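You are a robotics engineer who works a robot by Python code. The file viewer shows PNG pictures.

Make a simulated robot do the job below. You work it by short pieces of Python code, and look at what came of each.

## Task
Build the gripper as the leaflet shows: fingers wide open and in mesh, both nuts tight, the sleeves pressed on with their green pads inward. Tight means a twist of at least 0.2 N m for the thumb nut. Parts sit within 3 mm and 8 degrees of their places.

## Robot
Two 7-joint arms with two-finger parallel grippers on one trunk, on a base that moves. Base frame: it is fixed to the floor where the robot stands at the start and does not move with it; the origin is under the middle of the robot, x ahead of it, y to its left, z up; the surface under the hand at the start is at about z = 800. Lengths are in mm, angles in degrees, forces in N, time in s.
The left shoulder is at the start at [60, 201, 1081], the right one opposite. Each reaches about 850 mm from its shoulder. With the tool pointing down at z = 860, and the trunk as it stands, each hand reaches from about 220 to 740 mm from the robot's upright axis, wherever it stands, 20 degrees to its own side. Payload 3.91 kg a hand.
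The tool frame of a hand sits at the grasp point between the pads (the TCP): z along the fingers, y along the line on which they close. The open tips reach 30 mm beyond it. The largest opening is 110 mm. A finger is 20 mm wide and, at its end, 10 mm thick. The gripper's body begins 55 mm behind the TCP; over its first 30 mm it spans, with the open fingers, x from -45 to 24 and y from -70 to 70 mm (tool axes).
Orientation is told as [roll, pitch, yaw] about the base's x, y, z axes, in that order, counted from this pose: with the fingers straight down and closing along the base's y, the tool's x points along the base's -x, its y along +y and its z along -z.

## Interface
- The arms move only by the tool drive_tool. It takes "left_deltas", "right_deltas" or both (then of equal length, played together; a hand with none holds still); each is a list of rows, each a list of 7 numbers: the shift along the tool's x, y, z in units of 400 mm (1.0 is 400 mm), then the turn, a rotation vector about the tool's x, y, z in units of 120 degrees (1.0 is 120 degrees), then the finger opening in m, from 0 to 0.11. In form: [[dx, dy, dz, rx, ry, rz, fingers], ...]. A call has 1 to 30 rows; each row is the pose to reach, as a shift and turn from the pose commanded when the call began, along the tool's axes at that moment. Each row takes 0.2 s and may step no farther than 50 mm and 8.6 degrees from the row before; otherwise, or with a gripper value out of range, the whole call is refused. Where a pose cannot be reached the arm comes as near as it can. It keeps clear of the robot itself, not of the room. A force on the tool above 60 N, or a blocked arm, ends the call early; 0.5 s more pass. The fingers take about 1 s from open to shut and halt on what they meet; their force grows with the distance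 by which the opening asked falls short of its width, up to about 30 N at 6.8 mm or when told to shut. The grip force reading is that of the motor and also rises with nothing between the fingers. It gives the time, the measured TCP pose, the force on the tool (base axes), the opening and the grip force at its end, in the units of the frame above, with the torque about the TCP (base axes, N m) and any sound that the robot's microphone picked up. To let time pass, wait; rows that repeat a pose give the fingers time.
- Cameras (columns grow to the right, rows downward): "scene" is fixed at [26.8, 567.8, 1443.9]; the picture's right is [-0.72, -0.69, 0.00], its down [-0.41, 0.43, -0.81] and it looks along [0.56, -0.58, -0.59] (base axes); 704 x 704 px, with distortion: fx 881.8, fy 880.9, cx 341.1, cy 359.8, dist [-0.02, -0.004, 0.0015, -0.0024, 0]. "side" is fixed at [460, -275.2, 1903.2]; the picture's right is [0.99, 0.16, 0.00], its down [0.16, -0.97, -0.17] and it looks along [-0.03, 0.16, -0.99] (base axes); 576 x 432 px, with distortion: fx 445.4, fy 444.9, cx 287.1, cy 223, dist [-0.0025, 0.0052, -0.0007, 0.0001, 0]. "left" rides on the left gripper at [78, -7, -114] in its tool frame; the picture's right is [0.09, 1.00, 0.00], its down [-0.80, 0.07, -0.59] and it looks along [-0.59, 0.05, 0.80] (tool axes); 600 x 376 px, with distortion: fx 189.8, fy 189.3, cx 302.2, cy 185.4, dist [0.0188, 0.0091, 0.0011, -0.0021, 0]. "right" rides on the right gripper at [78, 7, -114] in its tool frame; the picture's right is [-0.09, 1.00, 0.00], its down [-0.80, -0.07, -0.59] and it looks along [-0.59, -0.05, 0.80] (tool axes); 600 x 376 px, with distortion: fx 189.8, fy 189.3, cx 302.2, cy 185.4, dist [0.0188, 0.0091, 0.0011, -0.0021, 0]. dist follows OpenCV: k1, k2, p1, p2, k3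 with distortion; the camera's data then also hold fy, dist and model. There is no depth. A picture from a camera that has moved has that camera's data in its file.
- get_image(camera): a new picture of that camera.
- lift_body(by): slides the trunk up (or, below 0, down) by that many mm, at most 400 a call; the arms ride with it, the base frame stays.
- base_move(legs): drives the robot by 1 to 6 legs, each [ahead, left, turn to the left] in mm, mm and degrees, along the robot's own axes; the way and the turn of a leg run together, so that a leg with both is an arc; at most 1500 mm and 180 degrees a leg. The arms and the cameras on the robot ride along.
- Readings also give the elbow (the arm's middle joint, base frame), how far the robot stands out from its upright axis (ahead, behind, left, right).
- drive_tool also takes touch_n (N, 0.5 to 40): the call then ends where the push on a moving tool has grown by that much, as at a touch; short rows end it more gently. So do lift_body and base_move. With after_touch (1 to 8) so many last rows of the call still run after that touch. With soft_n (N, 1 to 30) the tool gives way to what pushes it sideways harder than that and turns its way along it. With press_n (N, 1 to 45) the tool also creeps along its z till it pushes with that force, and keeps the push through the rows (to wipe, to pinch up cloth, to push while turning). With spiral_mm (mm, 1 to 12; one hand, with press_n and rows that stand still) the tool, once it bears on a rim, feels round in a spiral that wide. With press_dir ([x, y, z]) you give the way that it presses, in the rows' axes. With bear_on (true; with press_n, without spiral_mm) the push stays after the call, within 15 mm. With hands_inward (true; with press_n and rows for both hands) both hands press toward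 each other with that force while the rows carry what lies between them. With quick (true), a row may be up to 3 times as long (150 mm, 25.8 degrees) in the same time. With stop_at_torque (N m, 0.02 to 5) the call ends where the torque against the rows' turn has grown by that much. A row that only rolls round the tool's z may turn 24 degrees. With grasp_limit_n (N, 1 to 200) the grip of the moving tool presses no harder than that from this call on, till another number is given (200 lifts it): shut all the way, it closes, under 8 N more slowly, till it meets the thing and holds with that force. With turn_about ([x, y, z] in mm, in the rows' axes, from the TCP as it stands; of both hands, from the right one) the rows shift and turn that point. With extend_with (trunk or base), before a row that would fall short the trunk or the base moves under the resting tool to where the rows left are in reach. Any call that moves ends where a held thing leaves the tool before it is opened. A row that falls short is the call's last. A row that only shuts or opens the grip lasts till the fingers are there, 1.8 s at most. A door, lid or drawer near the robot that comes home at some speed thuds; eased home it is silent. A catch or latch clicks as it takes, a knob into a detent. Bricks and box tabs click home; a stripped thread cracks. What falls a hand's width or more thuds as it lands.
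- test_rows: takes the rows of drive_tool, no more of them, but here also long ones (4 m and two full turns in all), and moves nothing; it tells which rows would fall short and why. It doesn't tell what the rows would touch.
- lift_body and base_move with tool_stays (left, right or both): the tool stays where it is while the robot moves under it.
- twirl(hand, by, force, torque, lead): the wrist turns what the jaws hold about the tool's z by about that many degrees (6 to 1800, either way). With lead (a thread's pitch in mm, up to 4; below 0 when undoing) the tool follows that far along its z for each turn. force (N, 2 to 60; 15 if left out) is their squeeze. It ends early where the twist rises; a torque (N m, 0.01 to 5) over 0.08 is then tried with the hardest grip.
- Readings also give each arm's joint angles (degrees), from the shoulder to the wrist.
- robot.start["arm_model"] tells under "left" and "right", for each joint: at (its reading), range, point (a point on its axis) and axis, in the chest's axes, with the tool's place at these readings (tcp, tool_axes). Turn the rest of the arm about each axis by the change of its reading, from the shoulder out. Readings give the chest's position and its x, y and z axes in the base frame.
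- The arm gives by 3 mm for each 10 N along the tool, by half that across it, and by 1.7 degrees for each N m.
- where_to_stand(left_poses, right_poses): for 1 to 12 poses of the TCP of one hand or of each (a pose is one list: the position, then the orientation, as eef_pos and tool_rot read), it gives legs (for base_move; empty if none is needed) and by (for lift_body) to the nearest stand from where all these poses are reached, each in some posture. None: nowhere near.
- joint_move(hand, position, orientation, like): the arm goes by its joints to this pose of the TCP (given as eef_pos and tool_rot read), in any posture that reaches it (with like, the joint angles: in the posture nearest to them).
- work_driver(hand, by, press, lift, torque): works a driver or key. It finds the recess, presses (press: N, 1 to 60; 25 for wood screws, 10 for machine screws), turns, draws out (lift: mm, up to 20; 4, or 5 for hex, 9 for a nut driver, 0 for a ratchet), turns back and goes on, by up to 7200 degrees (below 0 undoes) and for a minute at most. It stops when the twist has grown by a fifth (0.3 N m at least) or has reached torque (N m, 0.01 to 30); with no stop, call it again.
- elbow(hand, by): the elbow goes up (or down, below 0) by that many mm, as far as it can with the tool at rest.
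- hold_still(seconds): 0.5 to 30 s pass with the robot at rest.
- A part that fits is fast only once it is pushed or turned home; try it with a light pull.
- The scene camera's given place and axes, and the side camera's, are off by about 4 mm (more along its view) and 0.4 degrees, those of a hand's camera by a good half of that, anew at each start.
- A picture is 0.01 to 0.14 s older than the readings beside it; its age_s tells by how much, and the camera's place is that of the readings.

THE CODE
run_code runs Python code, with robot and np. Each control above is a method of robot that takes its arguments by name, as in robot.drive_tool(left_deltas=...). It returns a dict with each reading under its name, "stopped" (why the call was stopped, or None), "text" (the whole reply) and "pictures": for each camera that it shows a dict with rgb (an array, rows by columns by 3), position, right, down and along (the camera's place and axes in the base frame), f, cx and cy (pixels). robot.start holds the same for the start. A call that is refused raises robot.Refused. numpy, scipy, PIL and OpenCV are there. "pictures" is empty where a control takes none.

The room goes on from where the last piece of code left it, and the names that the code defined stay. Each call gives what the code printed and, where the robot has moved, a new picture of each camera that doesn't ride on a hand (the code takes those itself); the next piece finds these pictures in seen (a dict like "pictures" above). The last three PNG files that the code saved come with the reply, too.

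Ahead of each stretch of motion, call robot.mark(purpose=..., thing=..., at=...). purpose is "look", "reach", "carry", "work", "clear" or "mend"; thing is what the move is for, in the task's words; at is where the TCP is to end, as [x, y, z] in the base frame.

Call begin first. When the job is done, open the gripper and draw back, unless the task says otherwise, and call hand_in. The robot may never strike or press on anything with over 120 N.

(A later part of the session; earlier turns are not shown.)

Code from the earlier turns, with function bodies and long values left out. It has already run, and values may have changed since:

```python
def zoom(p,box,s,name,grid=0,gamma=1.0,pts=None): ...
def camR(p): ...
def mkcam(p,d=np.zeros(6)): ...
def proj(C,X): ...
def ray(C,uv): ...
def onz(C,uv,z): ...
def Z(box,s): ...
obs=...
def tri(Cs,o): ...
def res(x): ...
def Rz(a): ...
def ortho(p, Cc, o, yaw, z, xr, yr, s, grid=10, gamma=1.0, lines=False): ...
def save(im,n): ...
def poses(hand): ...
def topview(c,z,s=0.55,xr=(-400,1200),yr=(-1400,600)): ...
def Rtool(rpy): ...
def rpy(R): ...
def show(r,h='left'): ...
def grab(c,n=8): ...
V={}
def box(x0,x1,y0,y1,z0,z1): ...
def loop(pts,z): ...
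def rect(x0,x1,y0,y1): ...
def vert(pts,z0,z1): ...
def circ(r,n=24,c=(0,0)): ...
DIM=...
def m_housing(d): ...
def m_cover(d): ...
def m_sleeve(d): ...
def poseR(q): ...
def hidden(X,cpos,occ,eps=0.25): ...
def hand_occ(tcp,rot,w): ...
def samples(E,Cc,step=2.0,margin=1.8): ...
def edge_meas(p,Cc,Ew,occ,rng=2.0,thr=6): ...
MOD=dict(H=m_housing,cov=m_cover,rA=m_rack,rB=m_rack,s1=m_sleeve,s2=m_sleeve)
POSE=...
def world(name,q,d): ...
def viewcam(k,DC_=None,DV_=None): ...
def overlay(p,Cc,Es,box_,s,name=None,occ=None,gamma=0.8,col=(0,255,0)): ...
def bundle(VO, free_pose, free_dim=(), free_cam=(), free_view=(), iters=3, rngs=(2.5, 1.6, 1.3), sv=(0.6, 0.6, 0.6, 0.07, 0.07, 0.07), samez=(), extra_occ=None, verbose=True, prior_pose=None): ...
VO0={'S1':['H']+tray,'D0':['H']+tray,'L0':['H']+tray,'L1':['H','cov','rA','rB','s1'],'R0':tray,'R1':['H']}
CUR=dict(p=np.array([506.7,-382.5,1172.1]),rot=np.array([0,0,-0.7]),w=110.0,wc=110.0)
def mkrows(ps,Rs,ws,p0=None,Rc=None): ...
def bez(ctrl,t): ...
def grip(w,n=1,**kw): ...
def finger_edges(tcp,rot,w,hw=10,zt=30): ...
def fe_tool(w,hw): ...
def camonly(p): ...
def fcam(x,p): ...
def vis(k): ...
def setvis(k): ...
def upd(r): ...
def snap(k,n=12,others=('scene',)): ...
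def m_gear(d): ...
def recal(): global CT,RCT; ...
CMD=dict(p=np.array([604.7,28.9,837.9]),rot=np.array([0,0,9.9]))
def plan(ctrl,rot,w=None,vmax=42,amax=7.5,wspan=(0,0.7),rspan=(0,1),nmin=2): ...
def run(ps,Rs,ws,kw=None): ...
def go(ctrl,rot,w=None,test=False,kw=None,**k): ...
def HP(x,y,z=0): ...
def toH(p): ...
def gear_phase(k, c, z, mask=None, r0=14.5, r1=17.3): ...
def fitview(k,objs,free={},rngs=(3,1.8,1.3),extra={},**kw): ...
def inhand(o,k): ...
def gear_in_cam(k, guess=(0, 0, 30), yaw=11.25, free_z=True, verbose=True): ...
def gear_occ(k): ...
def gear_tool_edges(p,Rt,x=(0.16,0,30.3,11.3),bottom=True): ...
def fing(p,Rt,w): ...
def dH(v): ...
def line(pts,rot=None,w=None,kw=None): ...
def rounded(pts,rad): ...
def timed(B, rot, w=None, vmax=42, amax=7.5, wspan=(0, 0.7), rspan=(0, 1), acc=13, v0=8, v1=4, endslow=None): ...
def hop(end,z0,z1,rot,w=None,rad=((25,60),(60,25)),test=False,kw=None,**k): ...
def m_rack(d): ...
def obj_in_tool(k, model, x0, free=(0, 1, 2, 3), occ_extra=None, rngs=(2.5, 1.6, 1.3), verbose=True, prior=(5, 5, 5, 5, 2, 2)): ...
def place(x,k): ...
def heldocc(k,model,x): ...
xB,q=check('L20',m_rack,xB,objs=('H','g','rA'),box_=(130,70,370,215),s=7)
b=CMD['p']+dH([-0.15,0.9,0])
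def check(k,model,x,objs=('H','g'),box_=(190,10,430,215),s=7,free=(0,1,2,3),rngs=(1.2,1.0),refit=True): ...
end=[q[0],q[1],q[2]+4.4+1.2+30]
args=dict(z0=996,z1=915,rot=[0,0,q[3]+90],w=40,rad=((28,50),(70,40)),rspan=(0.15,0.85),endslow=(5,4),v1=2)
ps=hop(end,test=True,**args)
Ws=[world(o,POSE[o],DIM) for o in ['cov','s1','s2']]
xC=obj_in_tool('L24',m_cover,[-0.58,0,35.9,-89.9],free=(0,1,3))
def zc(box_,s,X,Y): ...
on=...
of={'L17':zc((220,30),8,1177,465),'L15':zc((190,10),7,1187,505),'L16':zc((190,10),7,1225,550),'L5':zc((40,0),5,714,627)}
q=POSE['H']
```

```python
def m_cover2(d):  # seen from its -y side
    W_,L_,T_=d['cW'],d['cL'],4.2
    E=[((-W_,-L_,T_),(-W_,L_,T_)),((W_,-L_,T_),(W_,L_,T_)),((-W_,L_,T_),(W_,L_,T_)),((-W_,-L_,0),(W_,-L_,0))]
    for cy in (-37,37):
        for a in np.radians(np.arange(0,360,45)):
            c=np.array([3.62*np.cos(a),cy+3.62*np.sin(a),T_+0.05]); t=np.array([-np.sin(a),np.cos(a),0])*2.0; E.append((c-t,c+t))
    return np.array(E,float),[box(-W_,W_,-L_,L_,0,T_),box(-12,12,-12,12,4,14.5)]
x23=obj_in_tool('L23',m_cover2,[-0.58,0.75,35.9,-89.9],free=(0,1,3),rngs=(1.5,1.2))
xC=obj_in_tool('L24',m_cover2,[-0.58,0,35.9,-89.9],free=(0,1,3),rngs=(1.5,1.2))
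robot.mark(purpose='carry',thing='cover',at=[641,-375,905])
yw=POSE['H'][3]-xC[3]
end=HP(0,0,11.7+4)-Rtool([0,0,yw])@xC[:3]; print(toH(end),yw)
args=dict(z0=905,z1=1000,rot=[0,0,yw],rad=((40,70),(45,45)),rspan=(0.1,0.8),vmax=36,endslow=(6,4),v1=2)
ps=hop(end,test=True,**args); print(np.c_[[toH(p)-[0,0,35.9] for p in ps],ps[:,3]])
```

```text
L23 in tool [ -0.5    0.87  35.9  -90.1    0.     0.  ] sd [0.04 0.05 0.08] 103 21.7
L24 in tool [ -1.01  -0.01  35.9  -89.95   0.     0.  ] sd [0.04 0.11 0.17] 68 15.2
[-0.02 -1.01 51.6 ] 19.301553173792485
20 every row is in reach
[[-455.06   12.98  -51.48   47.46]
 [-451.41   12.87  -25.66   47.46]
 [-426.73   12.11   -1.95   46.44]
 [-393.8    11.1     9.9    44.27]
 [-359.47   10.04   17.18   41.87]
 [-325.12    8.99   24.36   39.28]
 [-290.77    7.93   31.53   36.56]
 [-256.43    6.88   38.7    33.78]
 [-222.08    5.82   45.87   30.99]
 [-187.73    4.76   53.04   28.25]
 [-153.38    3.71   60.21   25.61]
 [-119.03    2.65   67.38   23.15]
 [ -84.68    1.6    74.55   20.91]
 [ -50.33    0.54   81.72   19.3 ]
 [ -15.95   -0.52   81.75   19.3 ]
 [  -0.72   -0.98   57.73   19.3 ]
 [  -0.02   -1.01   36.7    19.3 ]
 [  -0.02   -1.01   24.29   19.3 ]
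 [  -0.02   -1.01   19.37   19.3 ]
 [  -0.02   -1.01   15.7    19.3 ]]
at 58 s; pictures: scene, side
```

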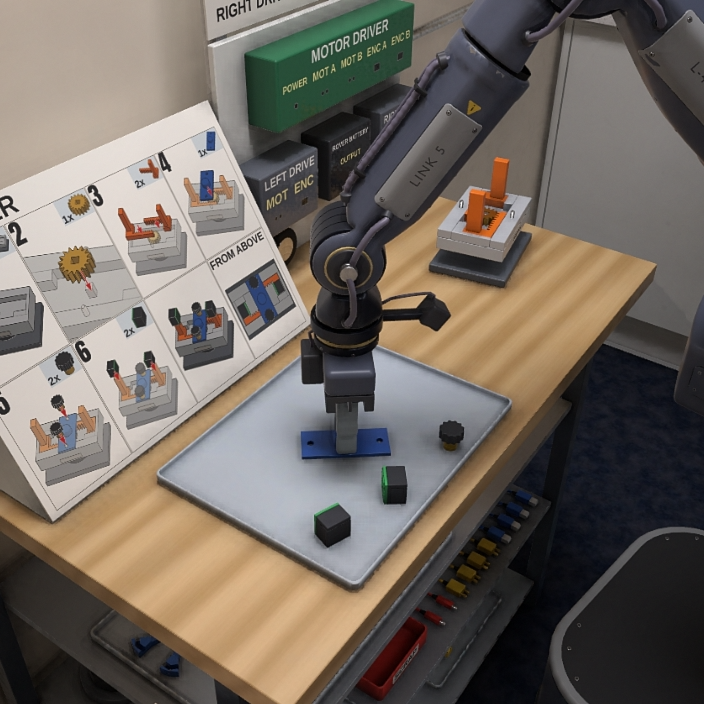

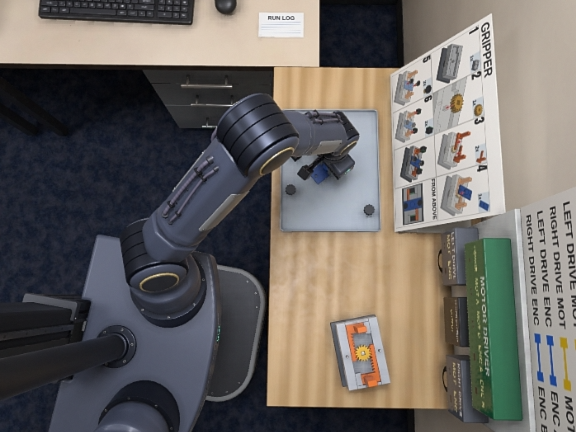

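```python
hop(end,**args)
snap('L25',16,('scene',))
xC,q=check('L25',m_cover2,xC,objs=('H','rA','rB'),box_=(180,70,430,215),s=7,free=(0,1,3),rngs=(1.6,1.2))
print(obj_in_tool('L25',m_cover2,xC,free=(0,1,2,3,4),rngs=(1.5,1.2)))
E,B=m_cover(DIM); R=poseR(q); Ws=[world(o,POSE[o],DIM) for o in ['H','rA','rB']]
overlay(V['L25sc'],viewcam('L25sc'),[E@R.T+q[:3],m_cover2(DIM)[0][4:]@R.T+q[:3]],(440,160,540,240),14,'b.png',[w[1] for w in Ws]+[(R,q[:3],B),hand_occ(CUR['p'],CUR['rot'],CUR['w'])]);
```

```text
t 62.1 stop None pos [639.8, -375.2, 920.8] rot [0.4, 0.0, 19.4] F [0.5, 0.1, -0.9] T [0.0, 0.03, 0.02] w 22.1 gf 30.0
   >> left joints allow a turn about the tool's z of: [250.0, -180.0]
   cam-derived [ 640.49 -374.92  923.68] [ 0.33  0.01 19.36]
   err vs cmd [-0.03  0.17  0.21] [0.33 0.01 0.06]
L25 in tool [ -1.12  -0.03  35.9  -90.02   0.     0.  ] sd [0.06 0.17 0.28] 70 19.0
{'L25:H': (303, 0.2), 'L25:rA': (115, 0.27), 'L25:rB': (145, 0.19)}
L25 [-0.55 -0.05 -0.49 -0.12  0.01 -0.12]
vis [ 640.63 -375.46  924.2 ] [ 0.28 -0.12 19.46] reading [ 640.49 -374.92  923.68] [ 0.33  0.01 19.36]
   err vs cmd [ 0.1  -0.37  0.73] [ 0.28 -0.12  0.16]
PART in housing frame [ 0.21  0.16 16.43] yaw 0.09265823906468995 tilt [0.12 0.28] | CMD in H [-0.02 -1.01 51.6 ] tcp in H [ 0.36 -1.03 52.33]
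L25 in tool [ -1.33   0.21  37.75 -89.96  -0.92   0.  ] sd [0.16 0.18 0.45 0.28 0.54] 71 20.2
[ -1.33   0.21  37.75 -89.96  -0.92   0.  ]
at 62 s; pictures: scene, side, a.png, b.png
```

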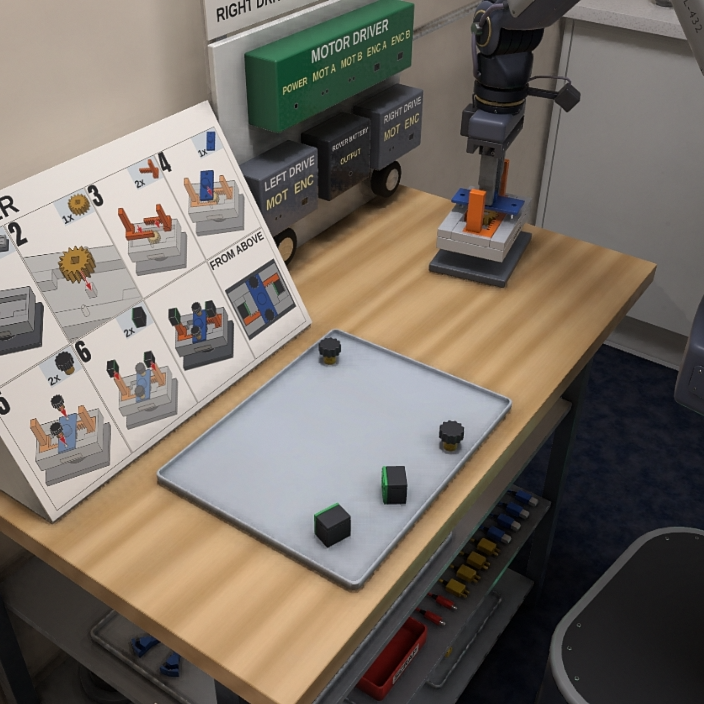

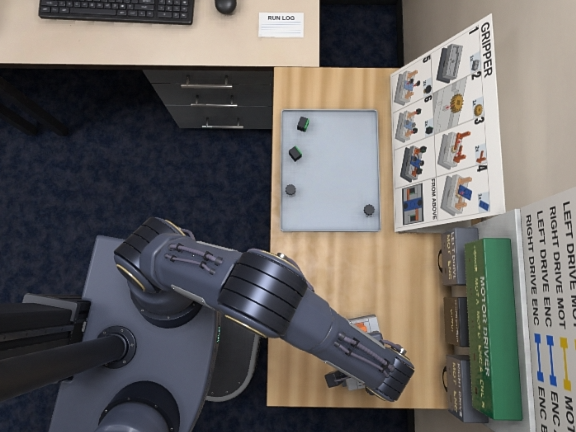

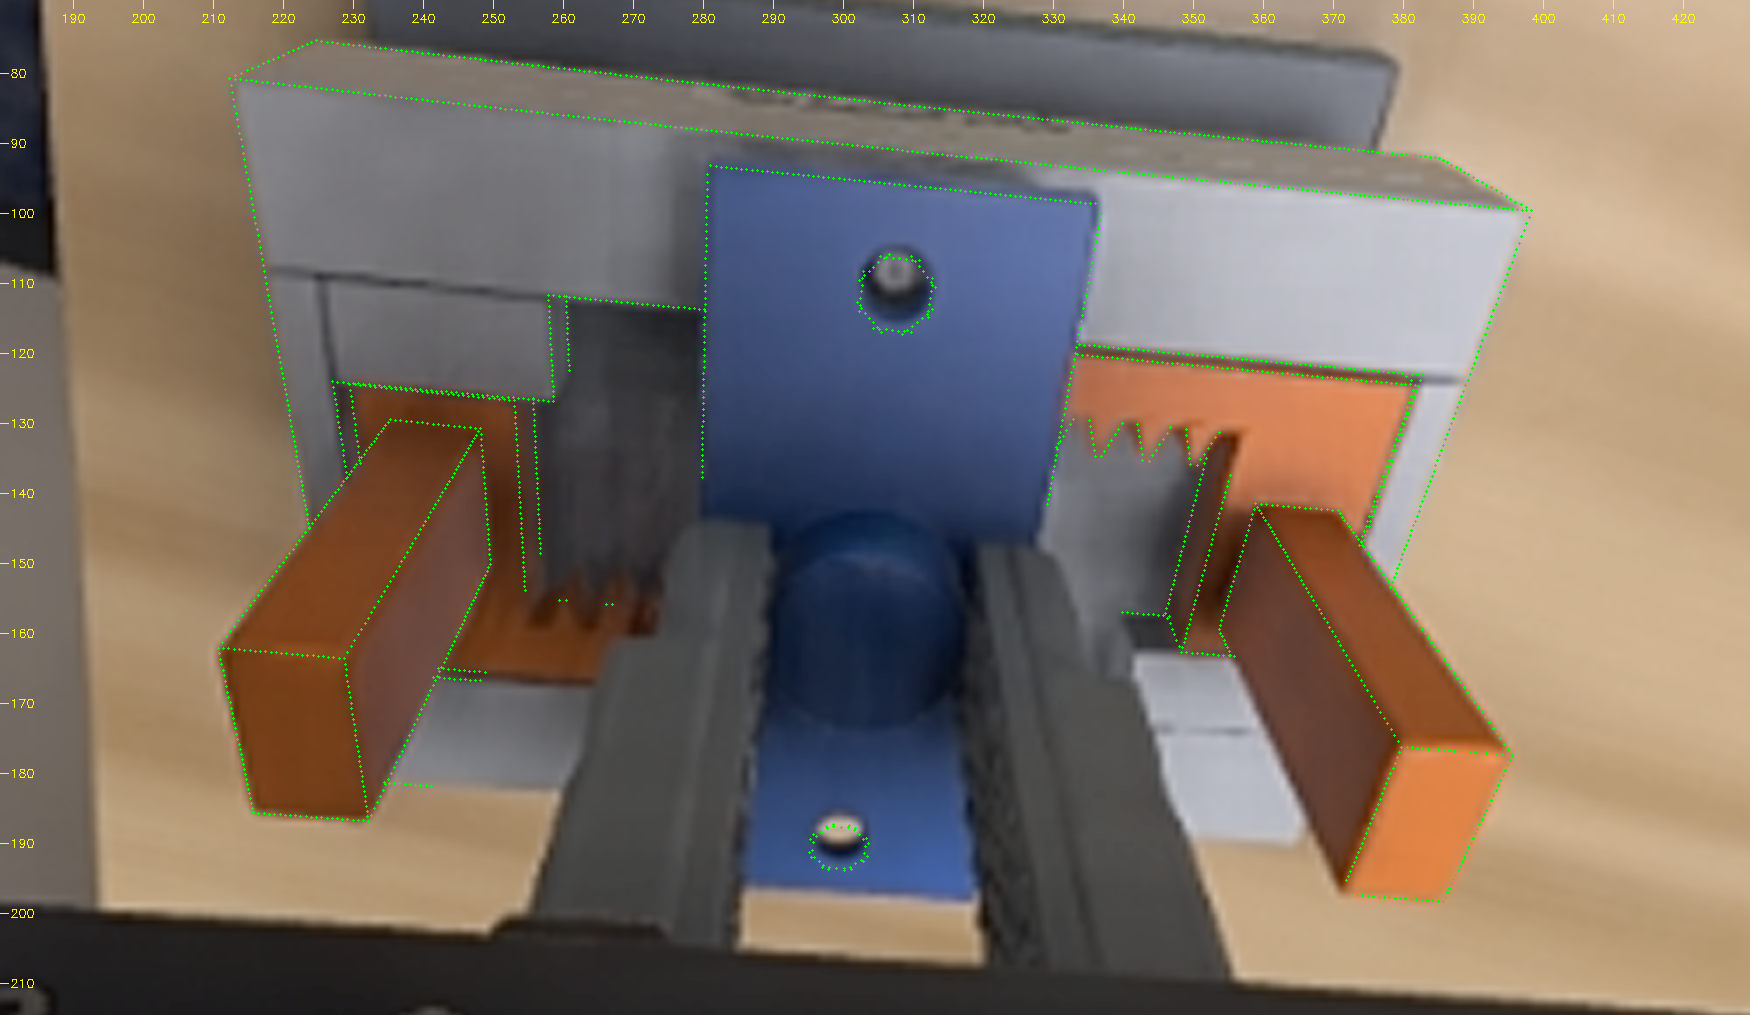

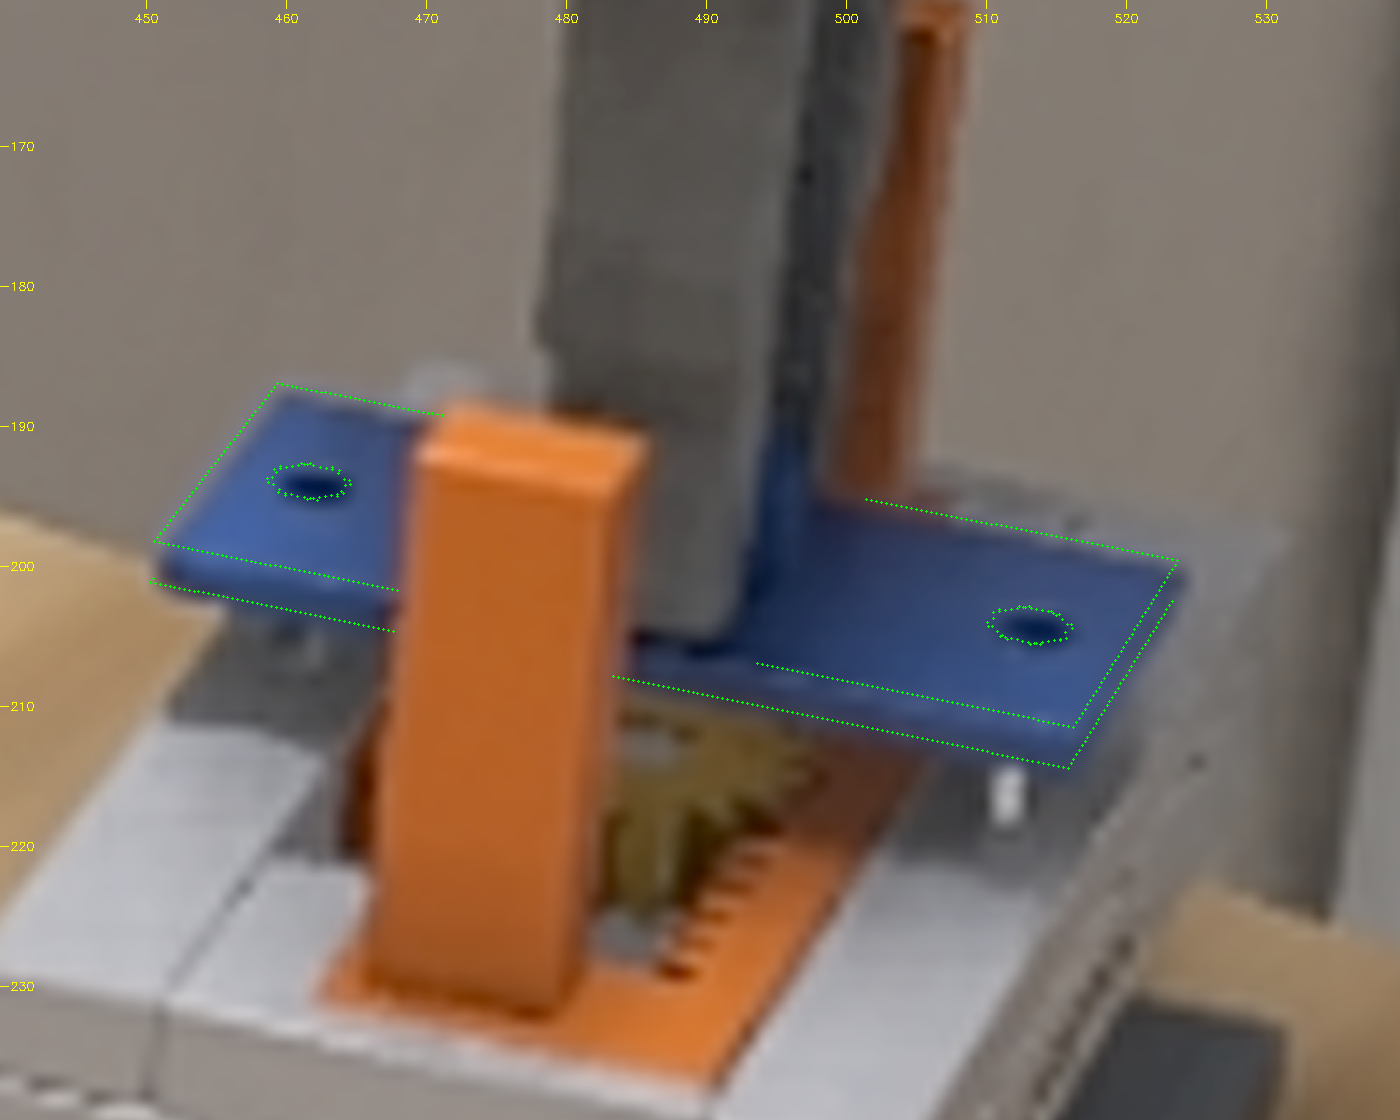

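```python
save(np.hstack([zoom(V[k],(272,85,345,205),8,None,10,0.6) for k in ['L23','L24','L25']]),'a.png')
for k in ['L23','L24','L25']:
    obj_in_tool(k,m_cover2,[0.0,0.7 if k=='L23' else 0,36.5,-90],free=(0,1,2,3),rngs=(1.5,1.2,1.0))
POSE['cov0']=POSE['cov'].copy(); MOD['cov0']=m_cover
for k in VO0: VO0[k]=[('cov0' if o=='cov' else o) for o in VO0[k]]
POSE['cov']=np.r_[HP(0.2,-0.6,15.6),POSE['H'][3]]; POSE['cov2']=POSE['cov']; MOD['cov2']=m_cover2
ho=hand_occ(CUR['p'],CUR['rot'],CUR['w']); Ws=[world(o,POSE[o],DIM) for o in ['H','rA','rB']]
bundle({'L25sc':['cov'],'L25':['cov2']},{'cov':[0,1,2,3]},(),(),[],iters=3,rngs=(1.5,1.2,1.0),extra_occ={'L25sc':[ho]+[w[1] for w in Ws[2:]]})
print(toH(POSE['cov']),POSE['cov'][3]-POSE['H'][3]); inhand('cov','L25')
overlay(V['L25'],viewcam('L25'),[world('cov2',POSE['cov'],DIM)[0]],(272,85,345,205),10,'b.png');
```

```text
L23 in tool [ -0.24   0.71  34.61 -90.03   0.     0.  ] sd [0.07 0.05 0.31 0.07] 102 13.4
L24 in tool [  0.18  -0.07  35.5  -89.99   0.     0.  ] sd [0.08 0.13 0.39 0.18] 77 13.5
L25 in tool [  0.16  -0.18  35.84 -90.2    0.     0.  ] sd [0.14 0.2  0.51 0.29] 66 11.9
{'L25sc:cov': (65, 0.13), 'L25:cov2': (63, 0.24)}
cov [ 640.73 -375.1   887.5   -70.43] sd [0.15 0.24 0.2  0.42]
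[ 0.06 -0.81 15.63] 0.22411891322823863
cov in tool [-0.14  0.12 36.7 ] yaw rel -89.88798690609235
at 62 s; pictures: a.png, b.png
```

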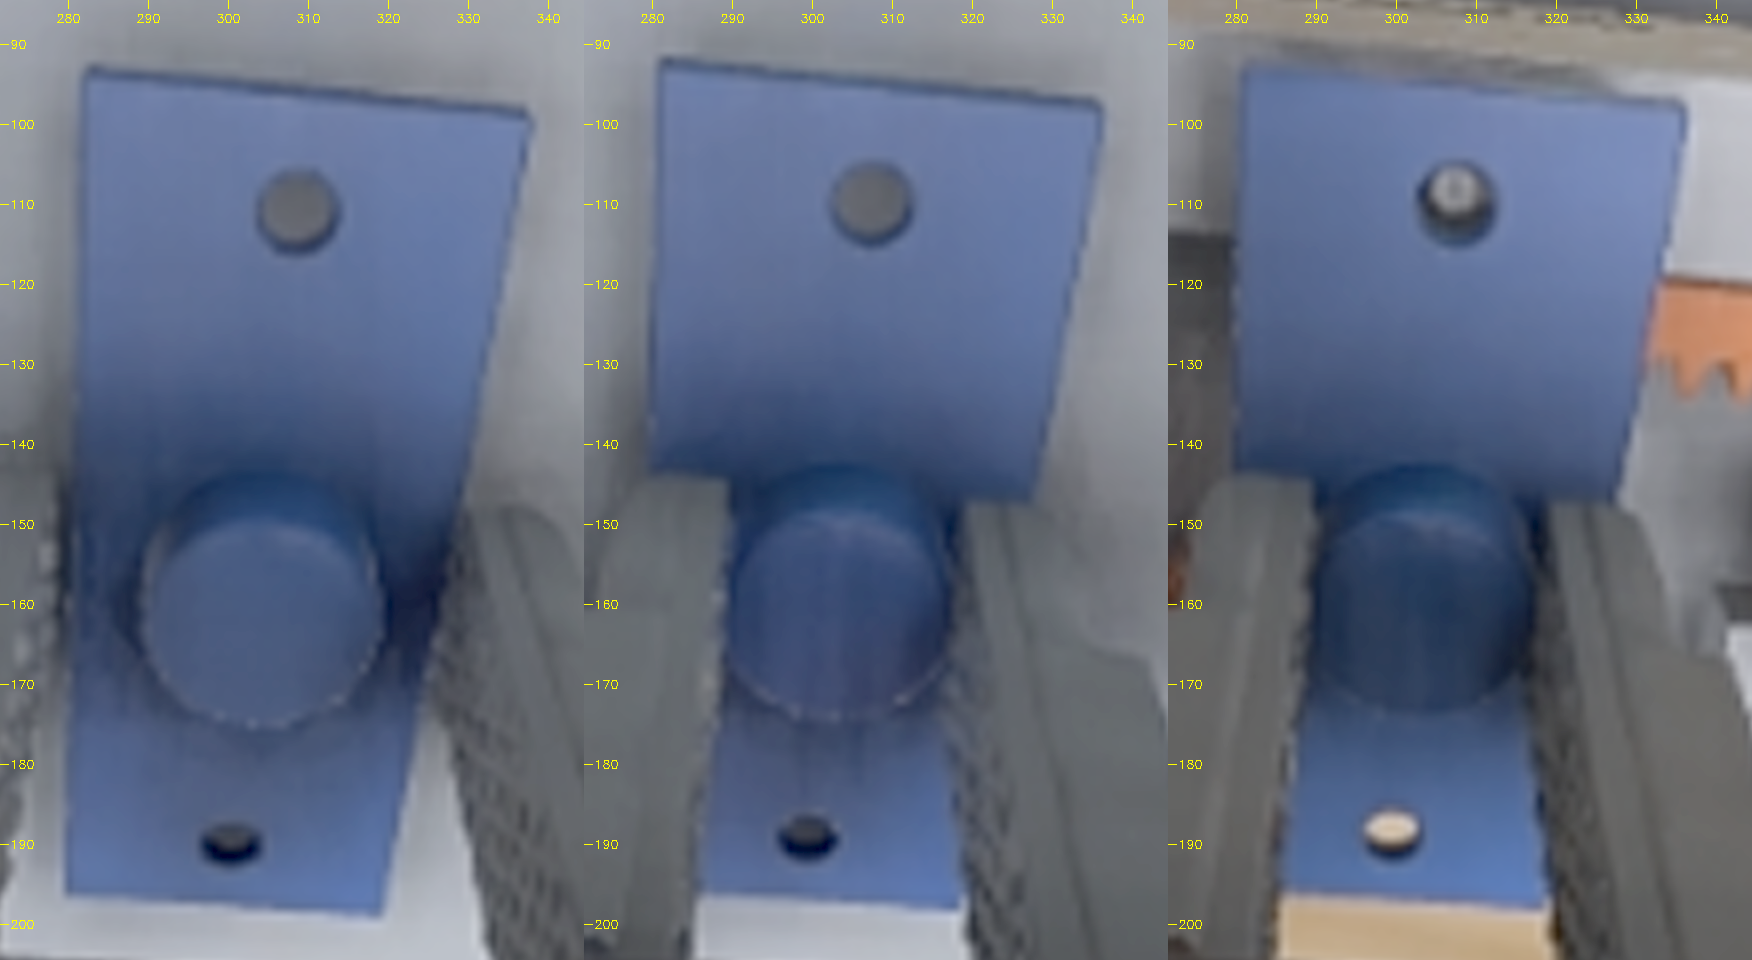

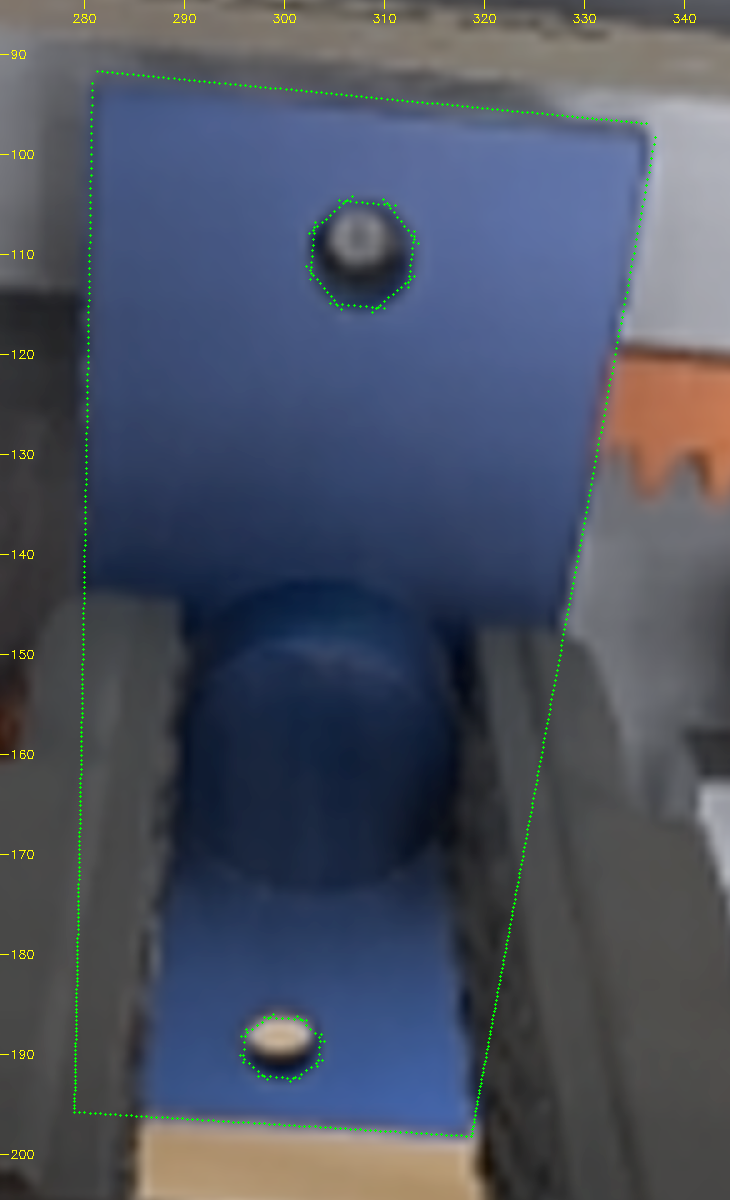

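```python
b=CMD['p']+dH([0.1,0.85,0])
line([b+[0,0,-z] for z in [1.2,2.6,3.8,5,6.5,8.5,10.5,12.5,14.3,15.6,16.6]],rot=CMD['rot']+[-0.1,0.0,-0.1],kw=dict(touch_n=4))
snap('L26',16,('scene',))
xC=np.array([-0.05,0.05,36.3,-89.95,0,0])
_,q=check('L26',m_cover2,xC,objs=('H','rA','rB'),box_=(180,70,430,215),s=7,refit=False)
zoom(V['L26sc'],(430,160,540,260),11,'b.png',10,0.7);
```

```text
t 65.1 stop stopped in row 11 (left hand): the force on the tool changed by as much as was asked; the commanded pose now lies on the row's line, as far along as the tool got pos [641.9, -374.6, 907.6] rot [0.3, -0.1, 19.4] F [-0.3, -0.3, -0.1] T [0.01, -0.03, 0.03] w 22.1 gf 29.8
   >> left joints allow a turn about the tool's z of: [250.0, -180.0]
   >> stopped in row 11 (left hand): the force on the tool changed by as much as was asked; the commanded pose now lies on the row's line, as far along as the tool got
   cam-derived [ 641.43 -374.08  911.04] [ 0.35 -0.11 19.48]
   CMD reset to measured
{'L26:H': (310, 0.16), 'L26:rA': (117, 0.23), 'L26:rB': (138, 0.17)}
L26 [-0.76 -1.07  0.9  -0.07 -0.03 -0.05]
vis [ 641.6  -374.92  909.76] [ 0.3  -0.18 19.5 ] reading [ 641.43 -374.08  911.04] [ 0.35 -0.11 19.48]
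   err vs cmd [ 0.17 -0.83 -1.27] [-0.05 -0.07  0.02]
PART in housing frame [-0.06  0.24  1.59] yaw 0.1985673173507223 tilt [0.18 0.3 ] | CMD in H [-0.66  0.19 39.17] tcp in H [ 0.18  0.07 37.89]
at 65 s; pictures: scene, side, a.png, b.png
```

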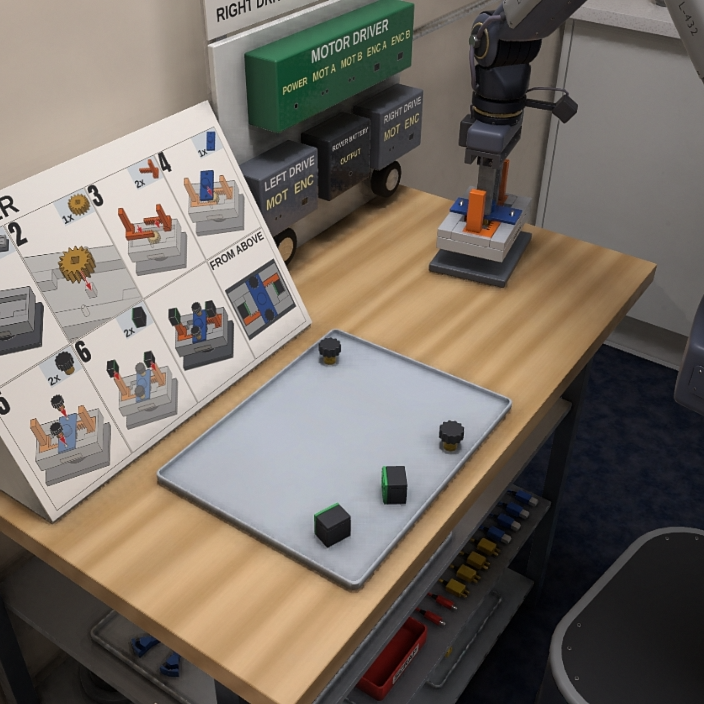

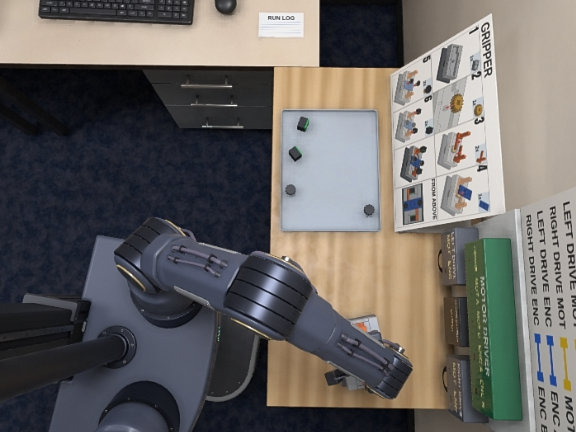

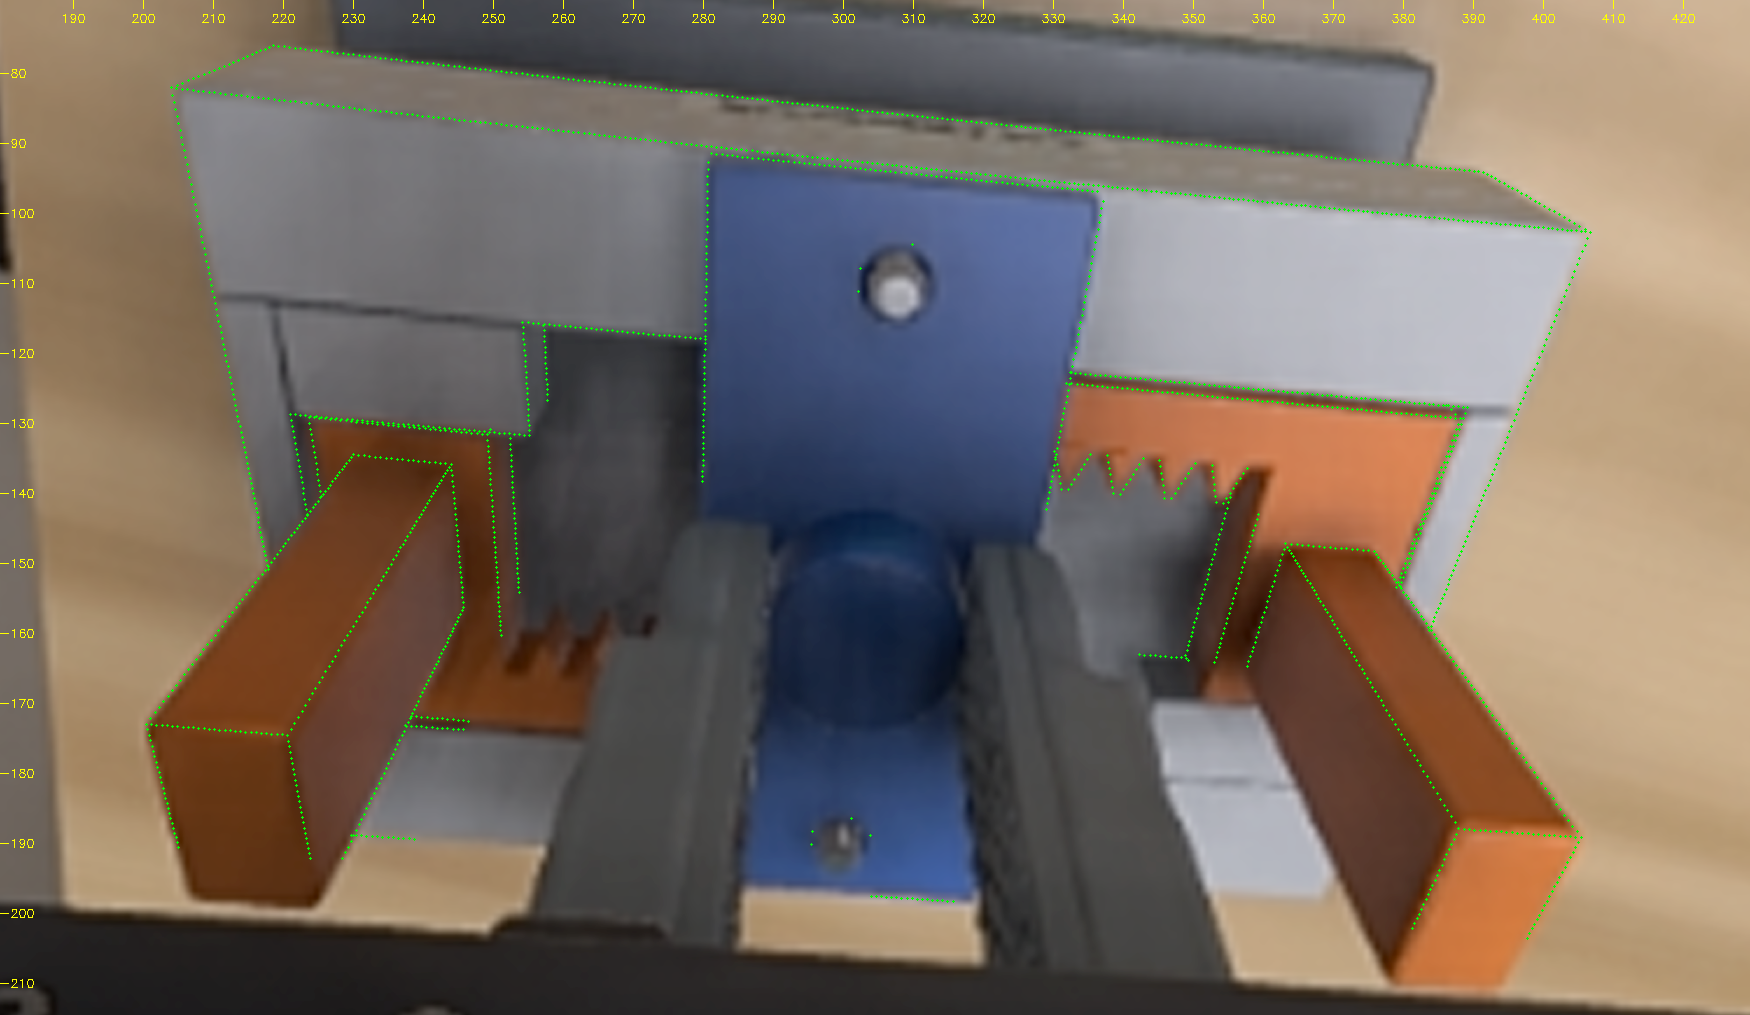

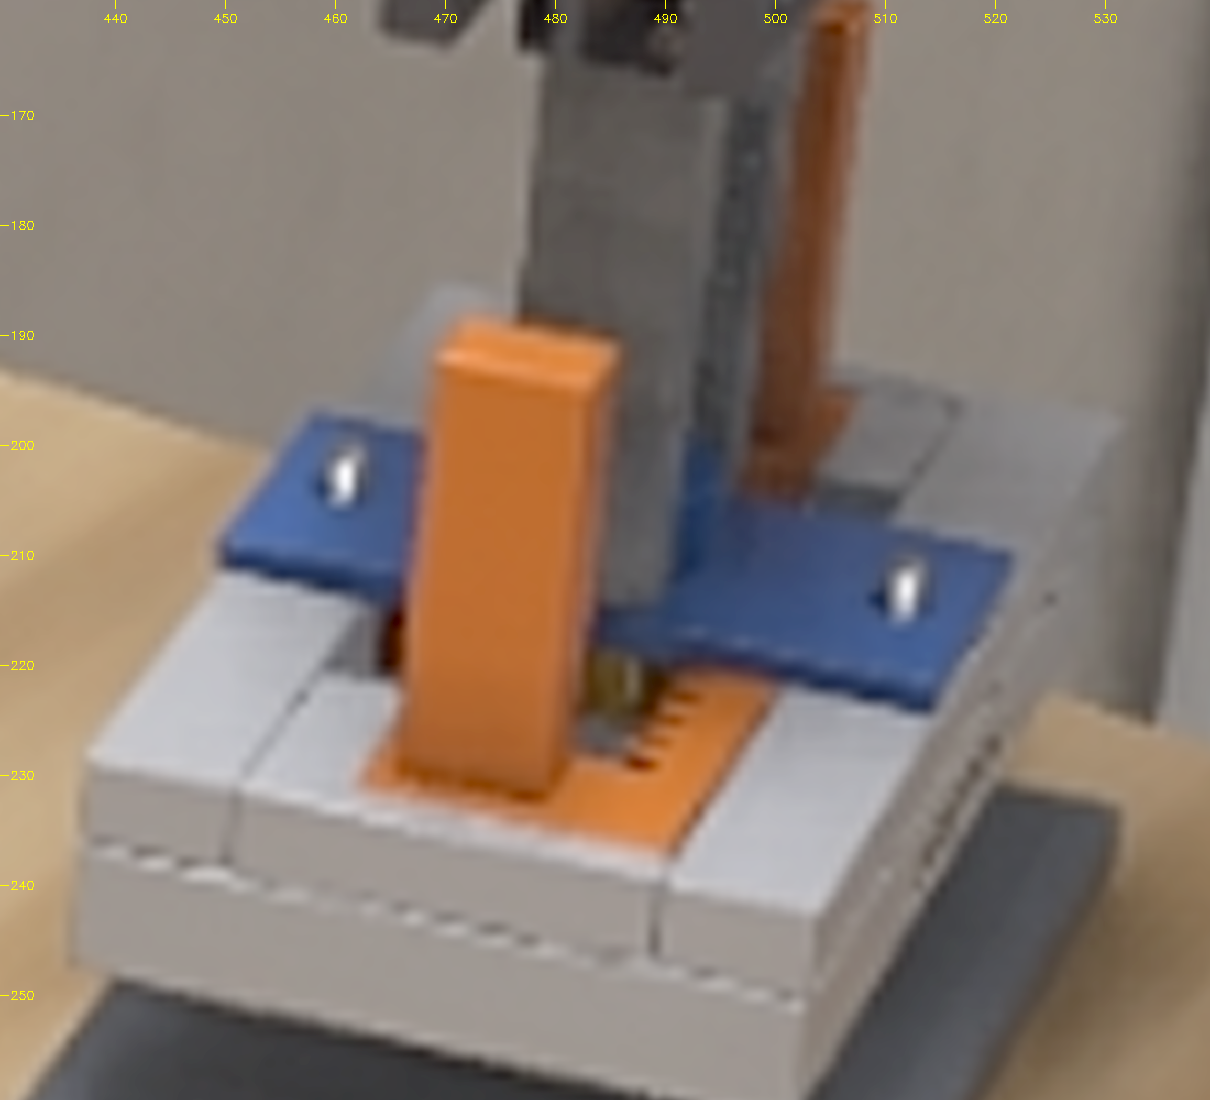

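```python
CMD['p']=np.r_[b[:2]*0.5+CUR['p'][:2]*0.5,CUR['p'][2]]; CMD['rot']=np.array([0,0,19.3])
robot.mark(purpose='clear',thing='cover',at=[641,-375,965])
Rr=Rtool(CMD['rot']); run([CMD['p']+[0,0,-0.8]]*3,[Rr]*3,[0,40,40])
snap('L27',12,('scene',))
def circE(c,r,z,n=36): return np.array(loop(circ(r,n,c[:2]),z),float)
N={}
o={'S1':obs['nut2']['scene'],'L2':Z((150,0),5)(444,667),'L3':Z((150,0),5)(298,832),'D0':obs['nut2']['side']}
N[2]=tri({k:viewcam(k) for k in o},o); print(N[2],{k:proj(viewcam(k),N[2])-uv for k,uv in o.items()})
o={'S1':obs['nut1']['scene'],'L0':obs['nut1']['left'],'R0':obs['nut1']['right'],'D0':obs['nut1']['side']}
N[1]=tri({k:viewcam(k) for k in o},o); print(N[1],{k:proj(viewcam(k),N[1])-uv for k,uv in o.items()})
zt=POSE['s1'][2]
def nutE(c,zb): return [circE(c,14,zb+23.7),circE(c,14,zb+13.7),circE(c,7,zb)]
a=overlay(V['S1'],viewcam('S1'),nutE(N[2],zt),(312,330,348,370),18)
b_=overlay(V['S1'],viewcam('S1'),nutE(N[1],zt),(432,415,468,455),18)
save(np.hstack([a,b_]),'a.png')
save(np.hstack([ortho(V[k],viewcam(k),N[i],0,N[i][2],(-20,20),(-20,20),15,5,0.5) for k,i in [('L3',2),('L2',2),('S1',1)]]),'b.png')
zoom(V['L27'],(240,80,370,210),9,'c.png',10,0.7);
```

```text
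t 66.1 stop None pos [641.9, -374.0, 906.4] rot [-0.2, -0.2, 19.5] F [0.4, 0.7, 0.0] T [-0.04, 0.01, 0.01] w 40.6 gf 0.1
   >> left joints allow a turn about the tool's z of: [250.0, -180.0]
   cam-derived [ 640.23 -375.64  908.03] [-0.14 -0.22 19.52]
   err vs cmd [-1.25 -0.73 -0.93] [-0.14 -0.22  0.22]
[618.92 -37.59 829.94] {'S1': array([-0.03,  0.48]), 'L2': array([-0.42,  0.56]), 'L3': array([-0.36,  0.23]), 'D0': array([-0.2, -0.1])}
[420.65 -17.7  830.04] {'S1': array([0.1 , 0.49]), 'L0': array([-0.2 ,  0.08]), 'R0': array([-0.13,  0.46]), 'D0': array([-0.22, -0.16])}
at 66 s; pictures: scene, side, a.png, b.png, c.png
```

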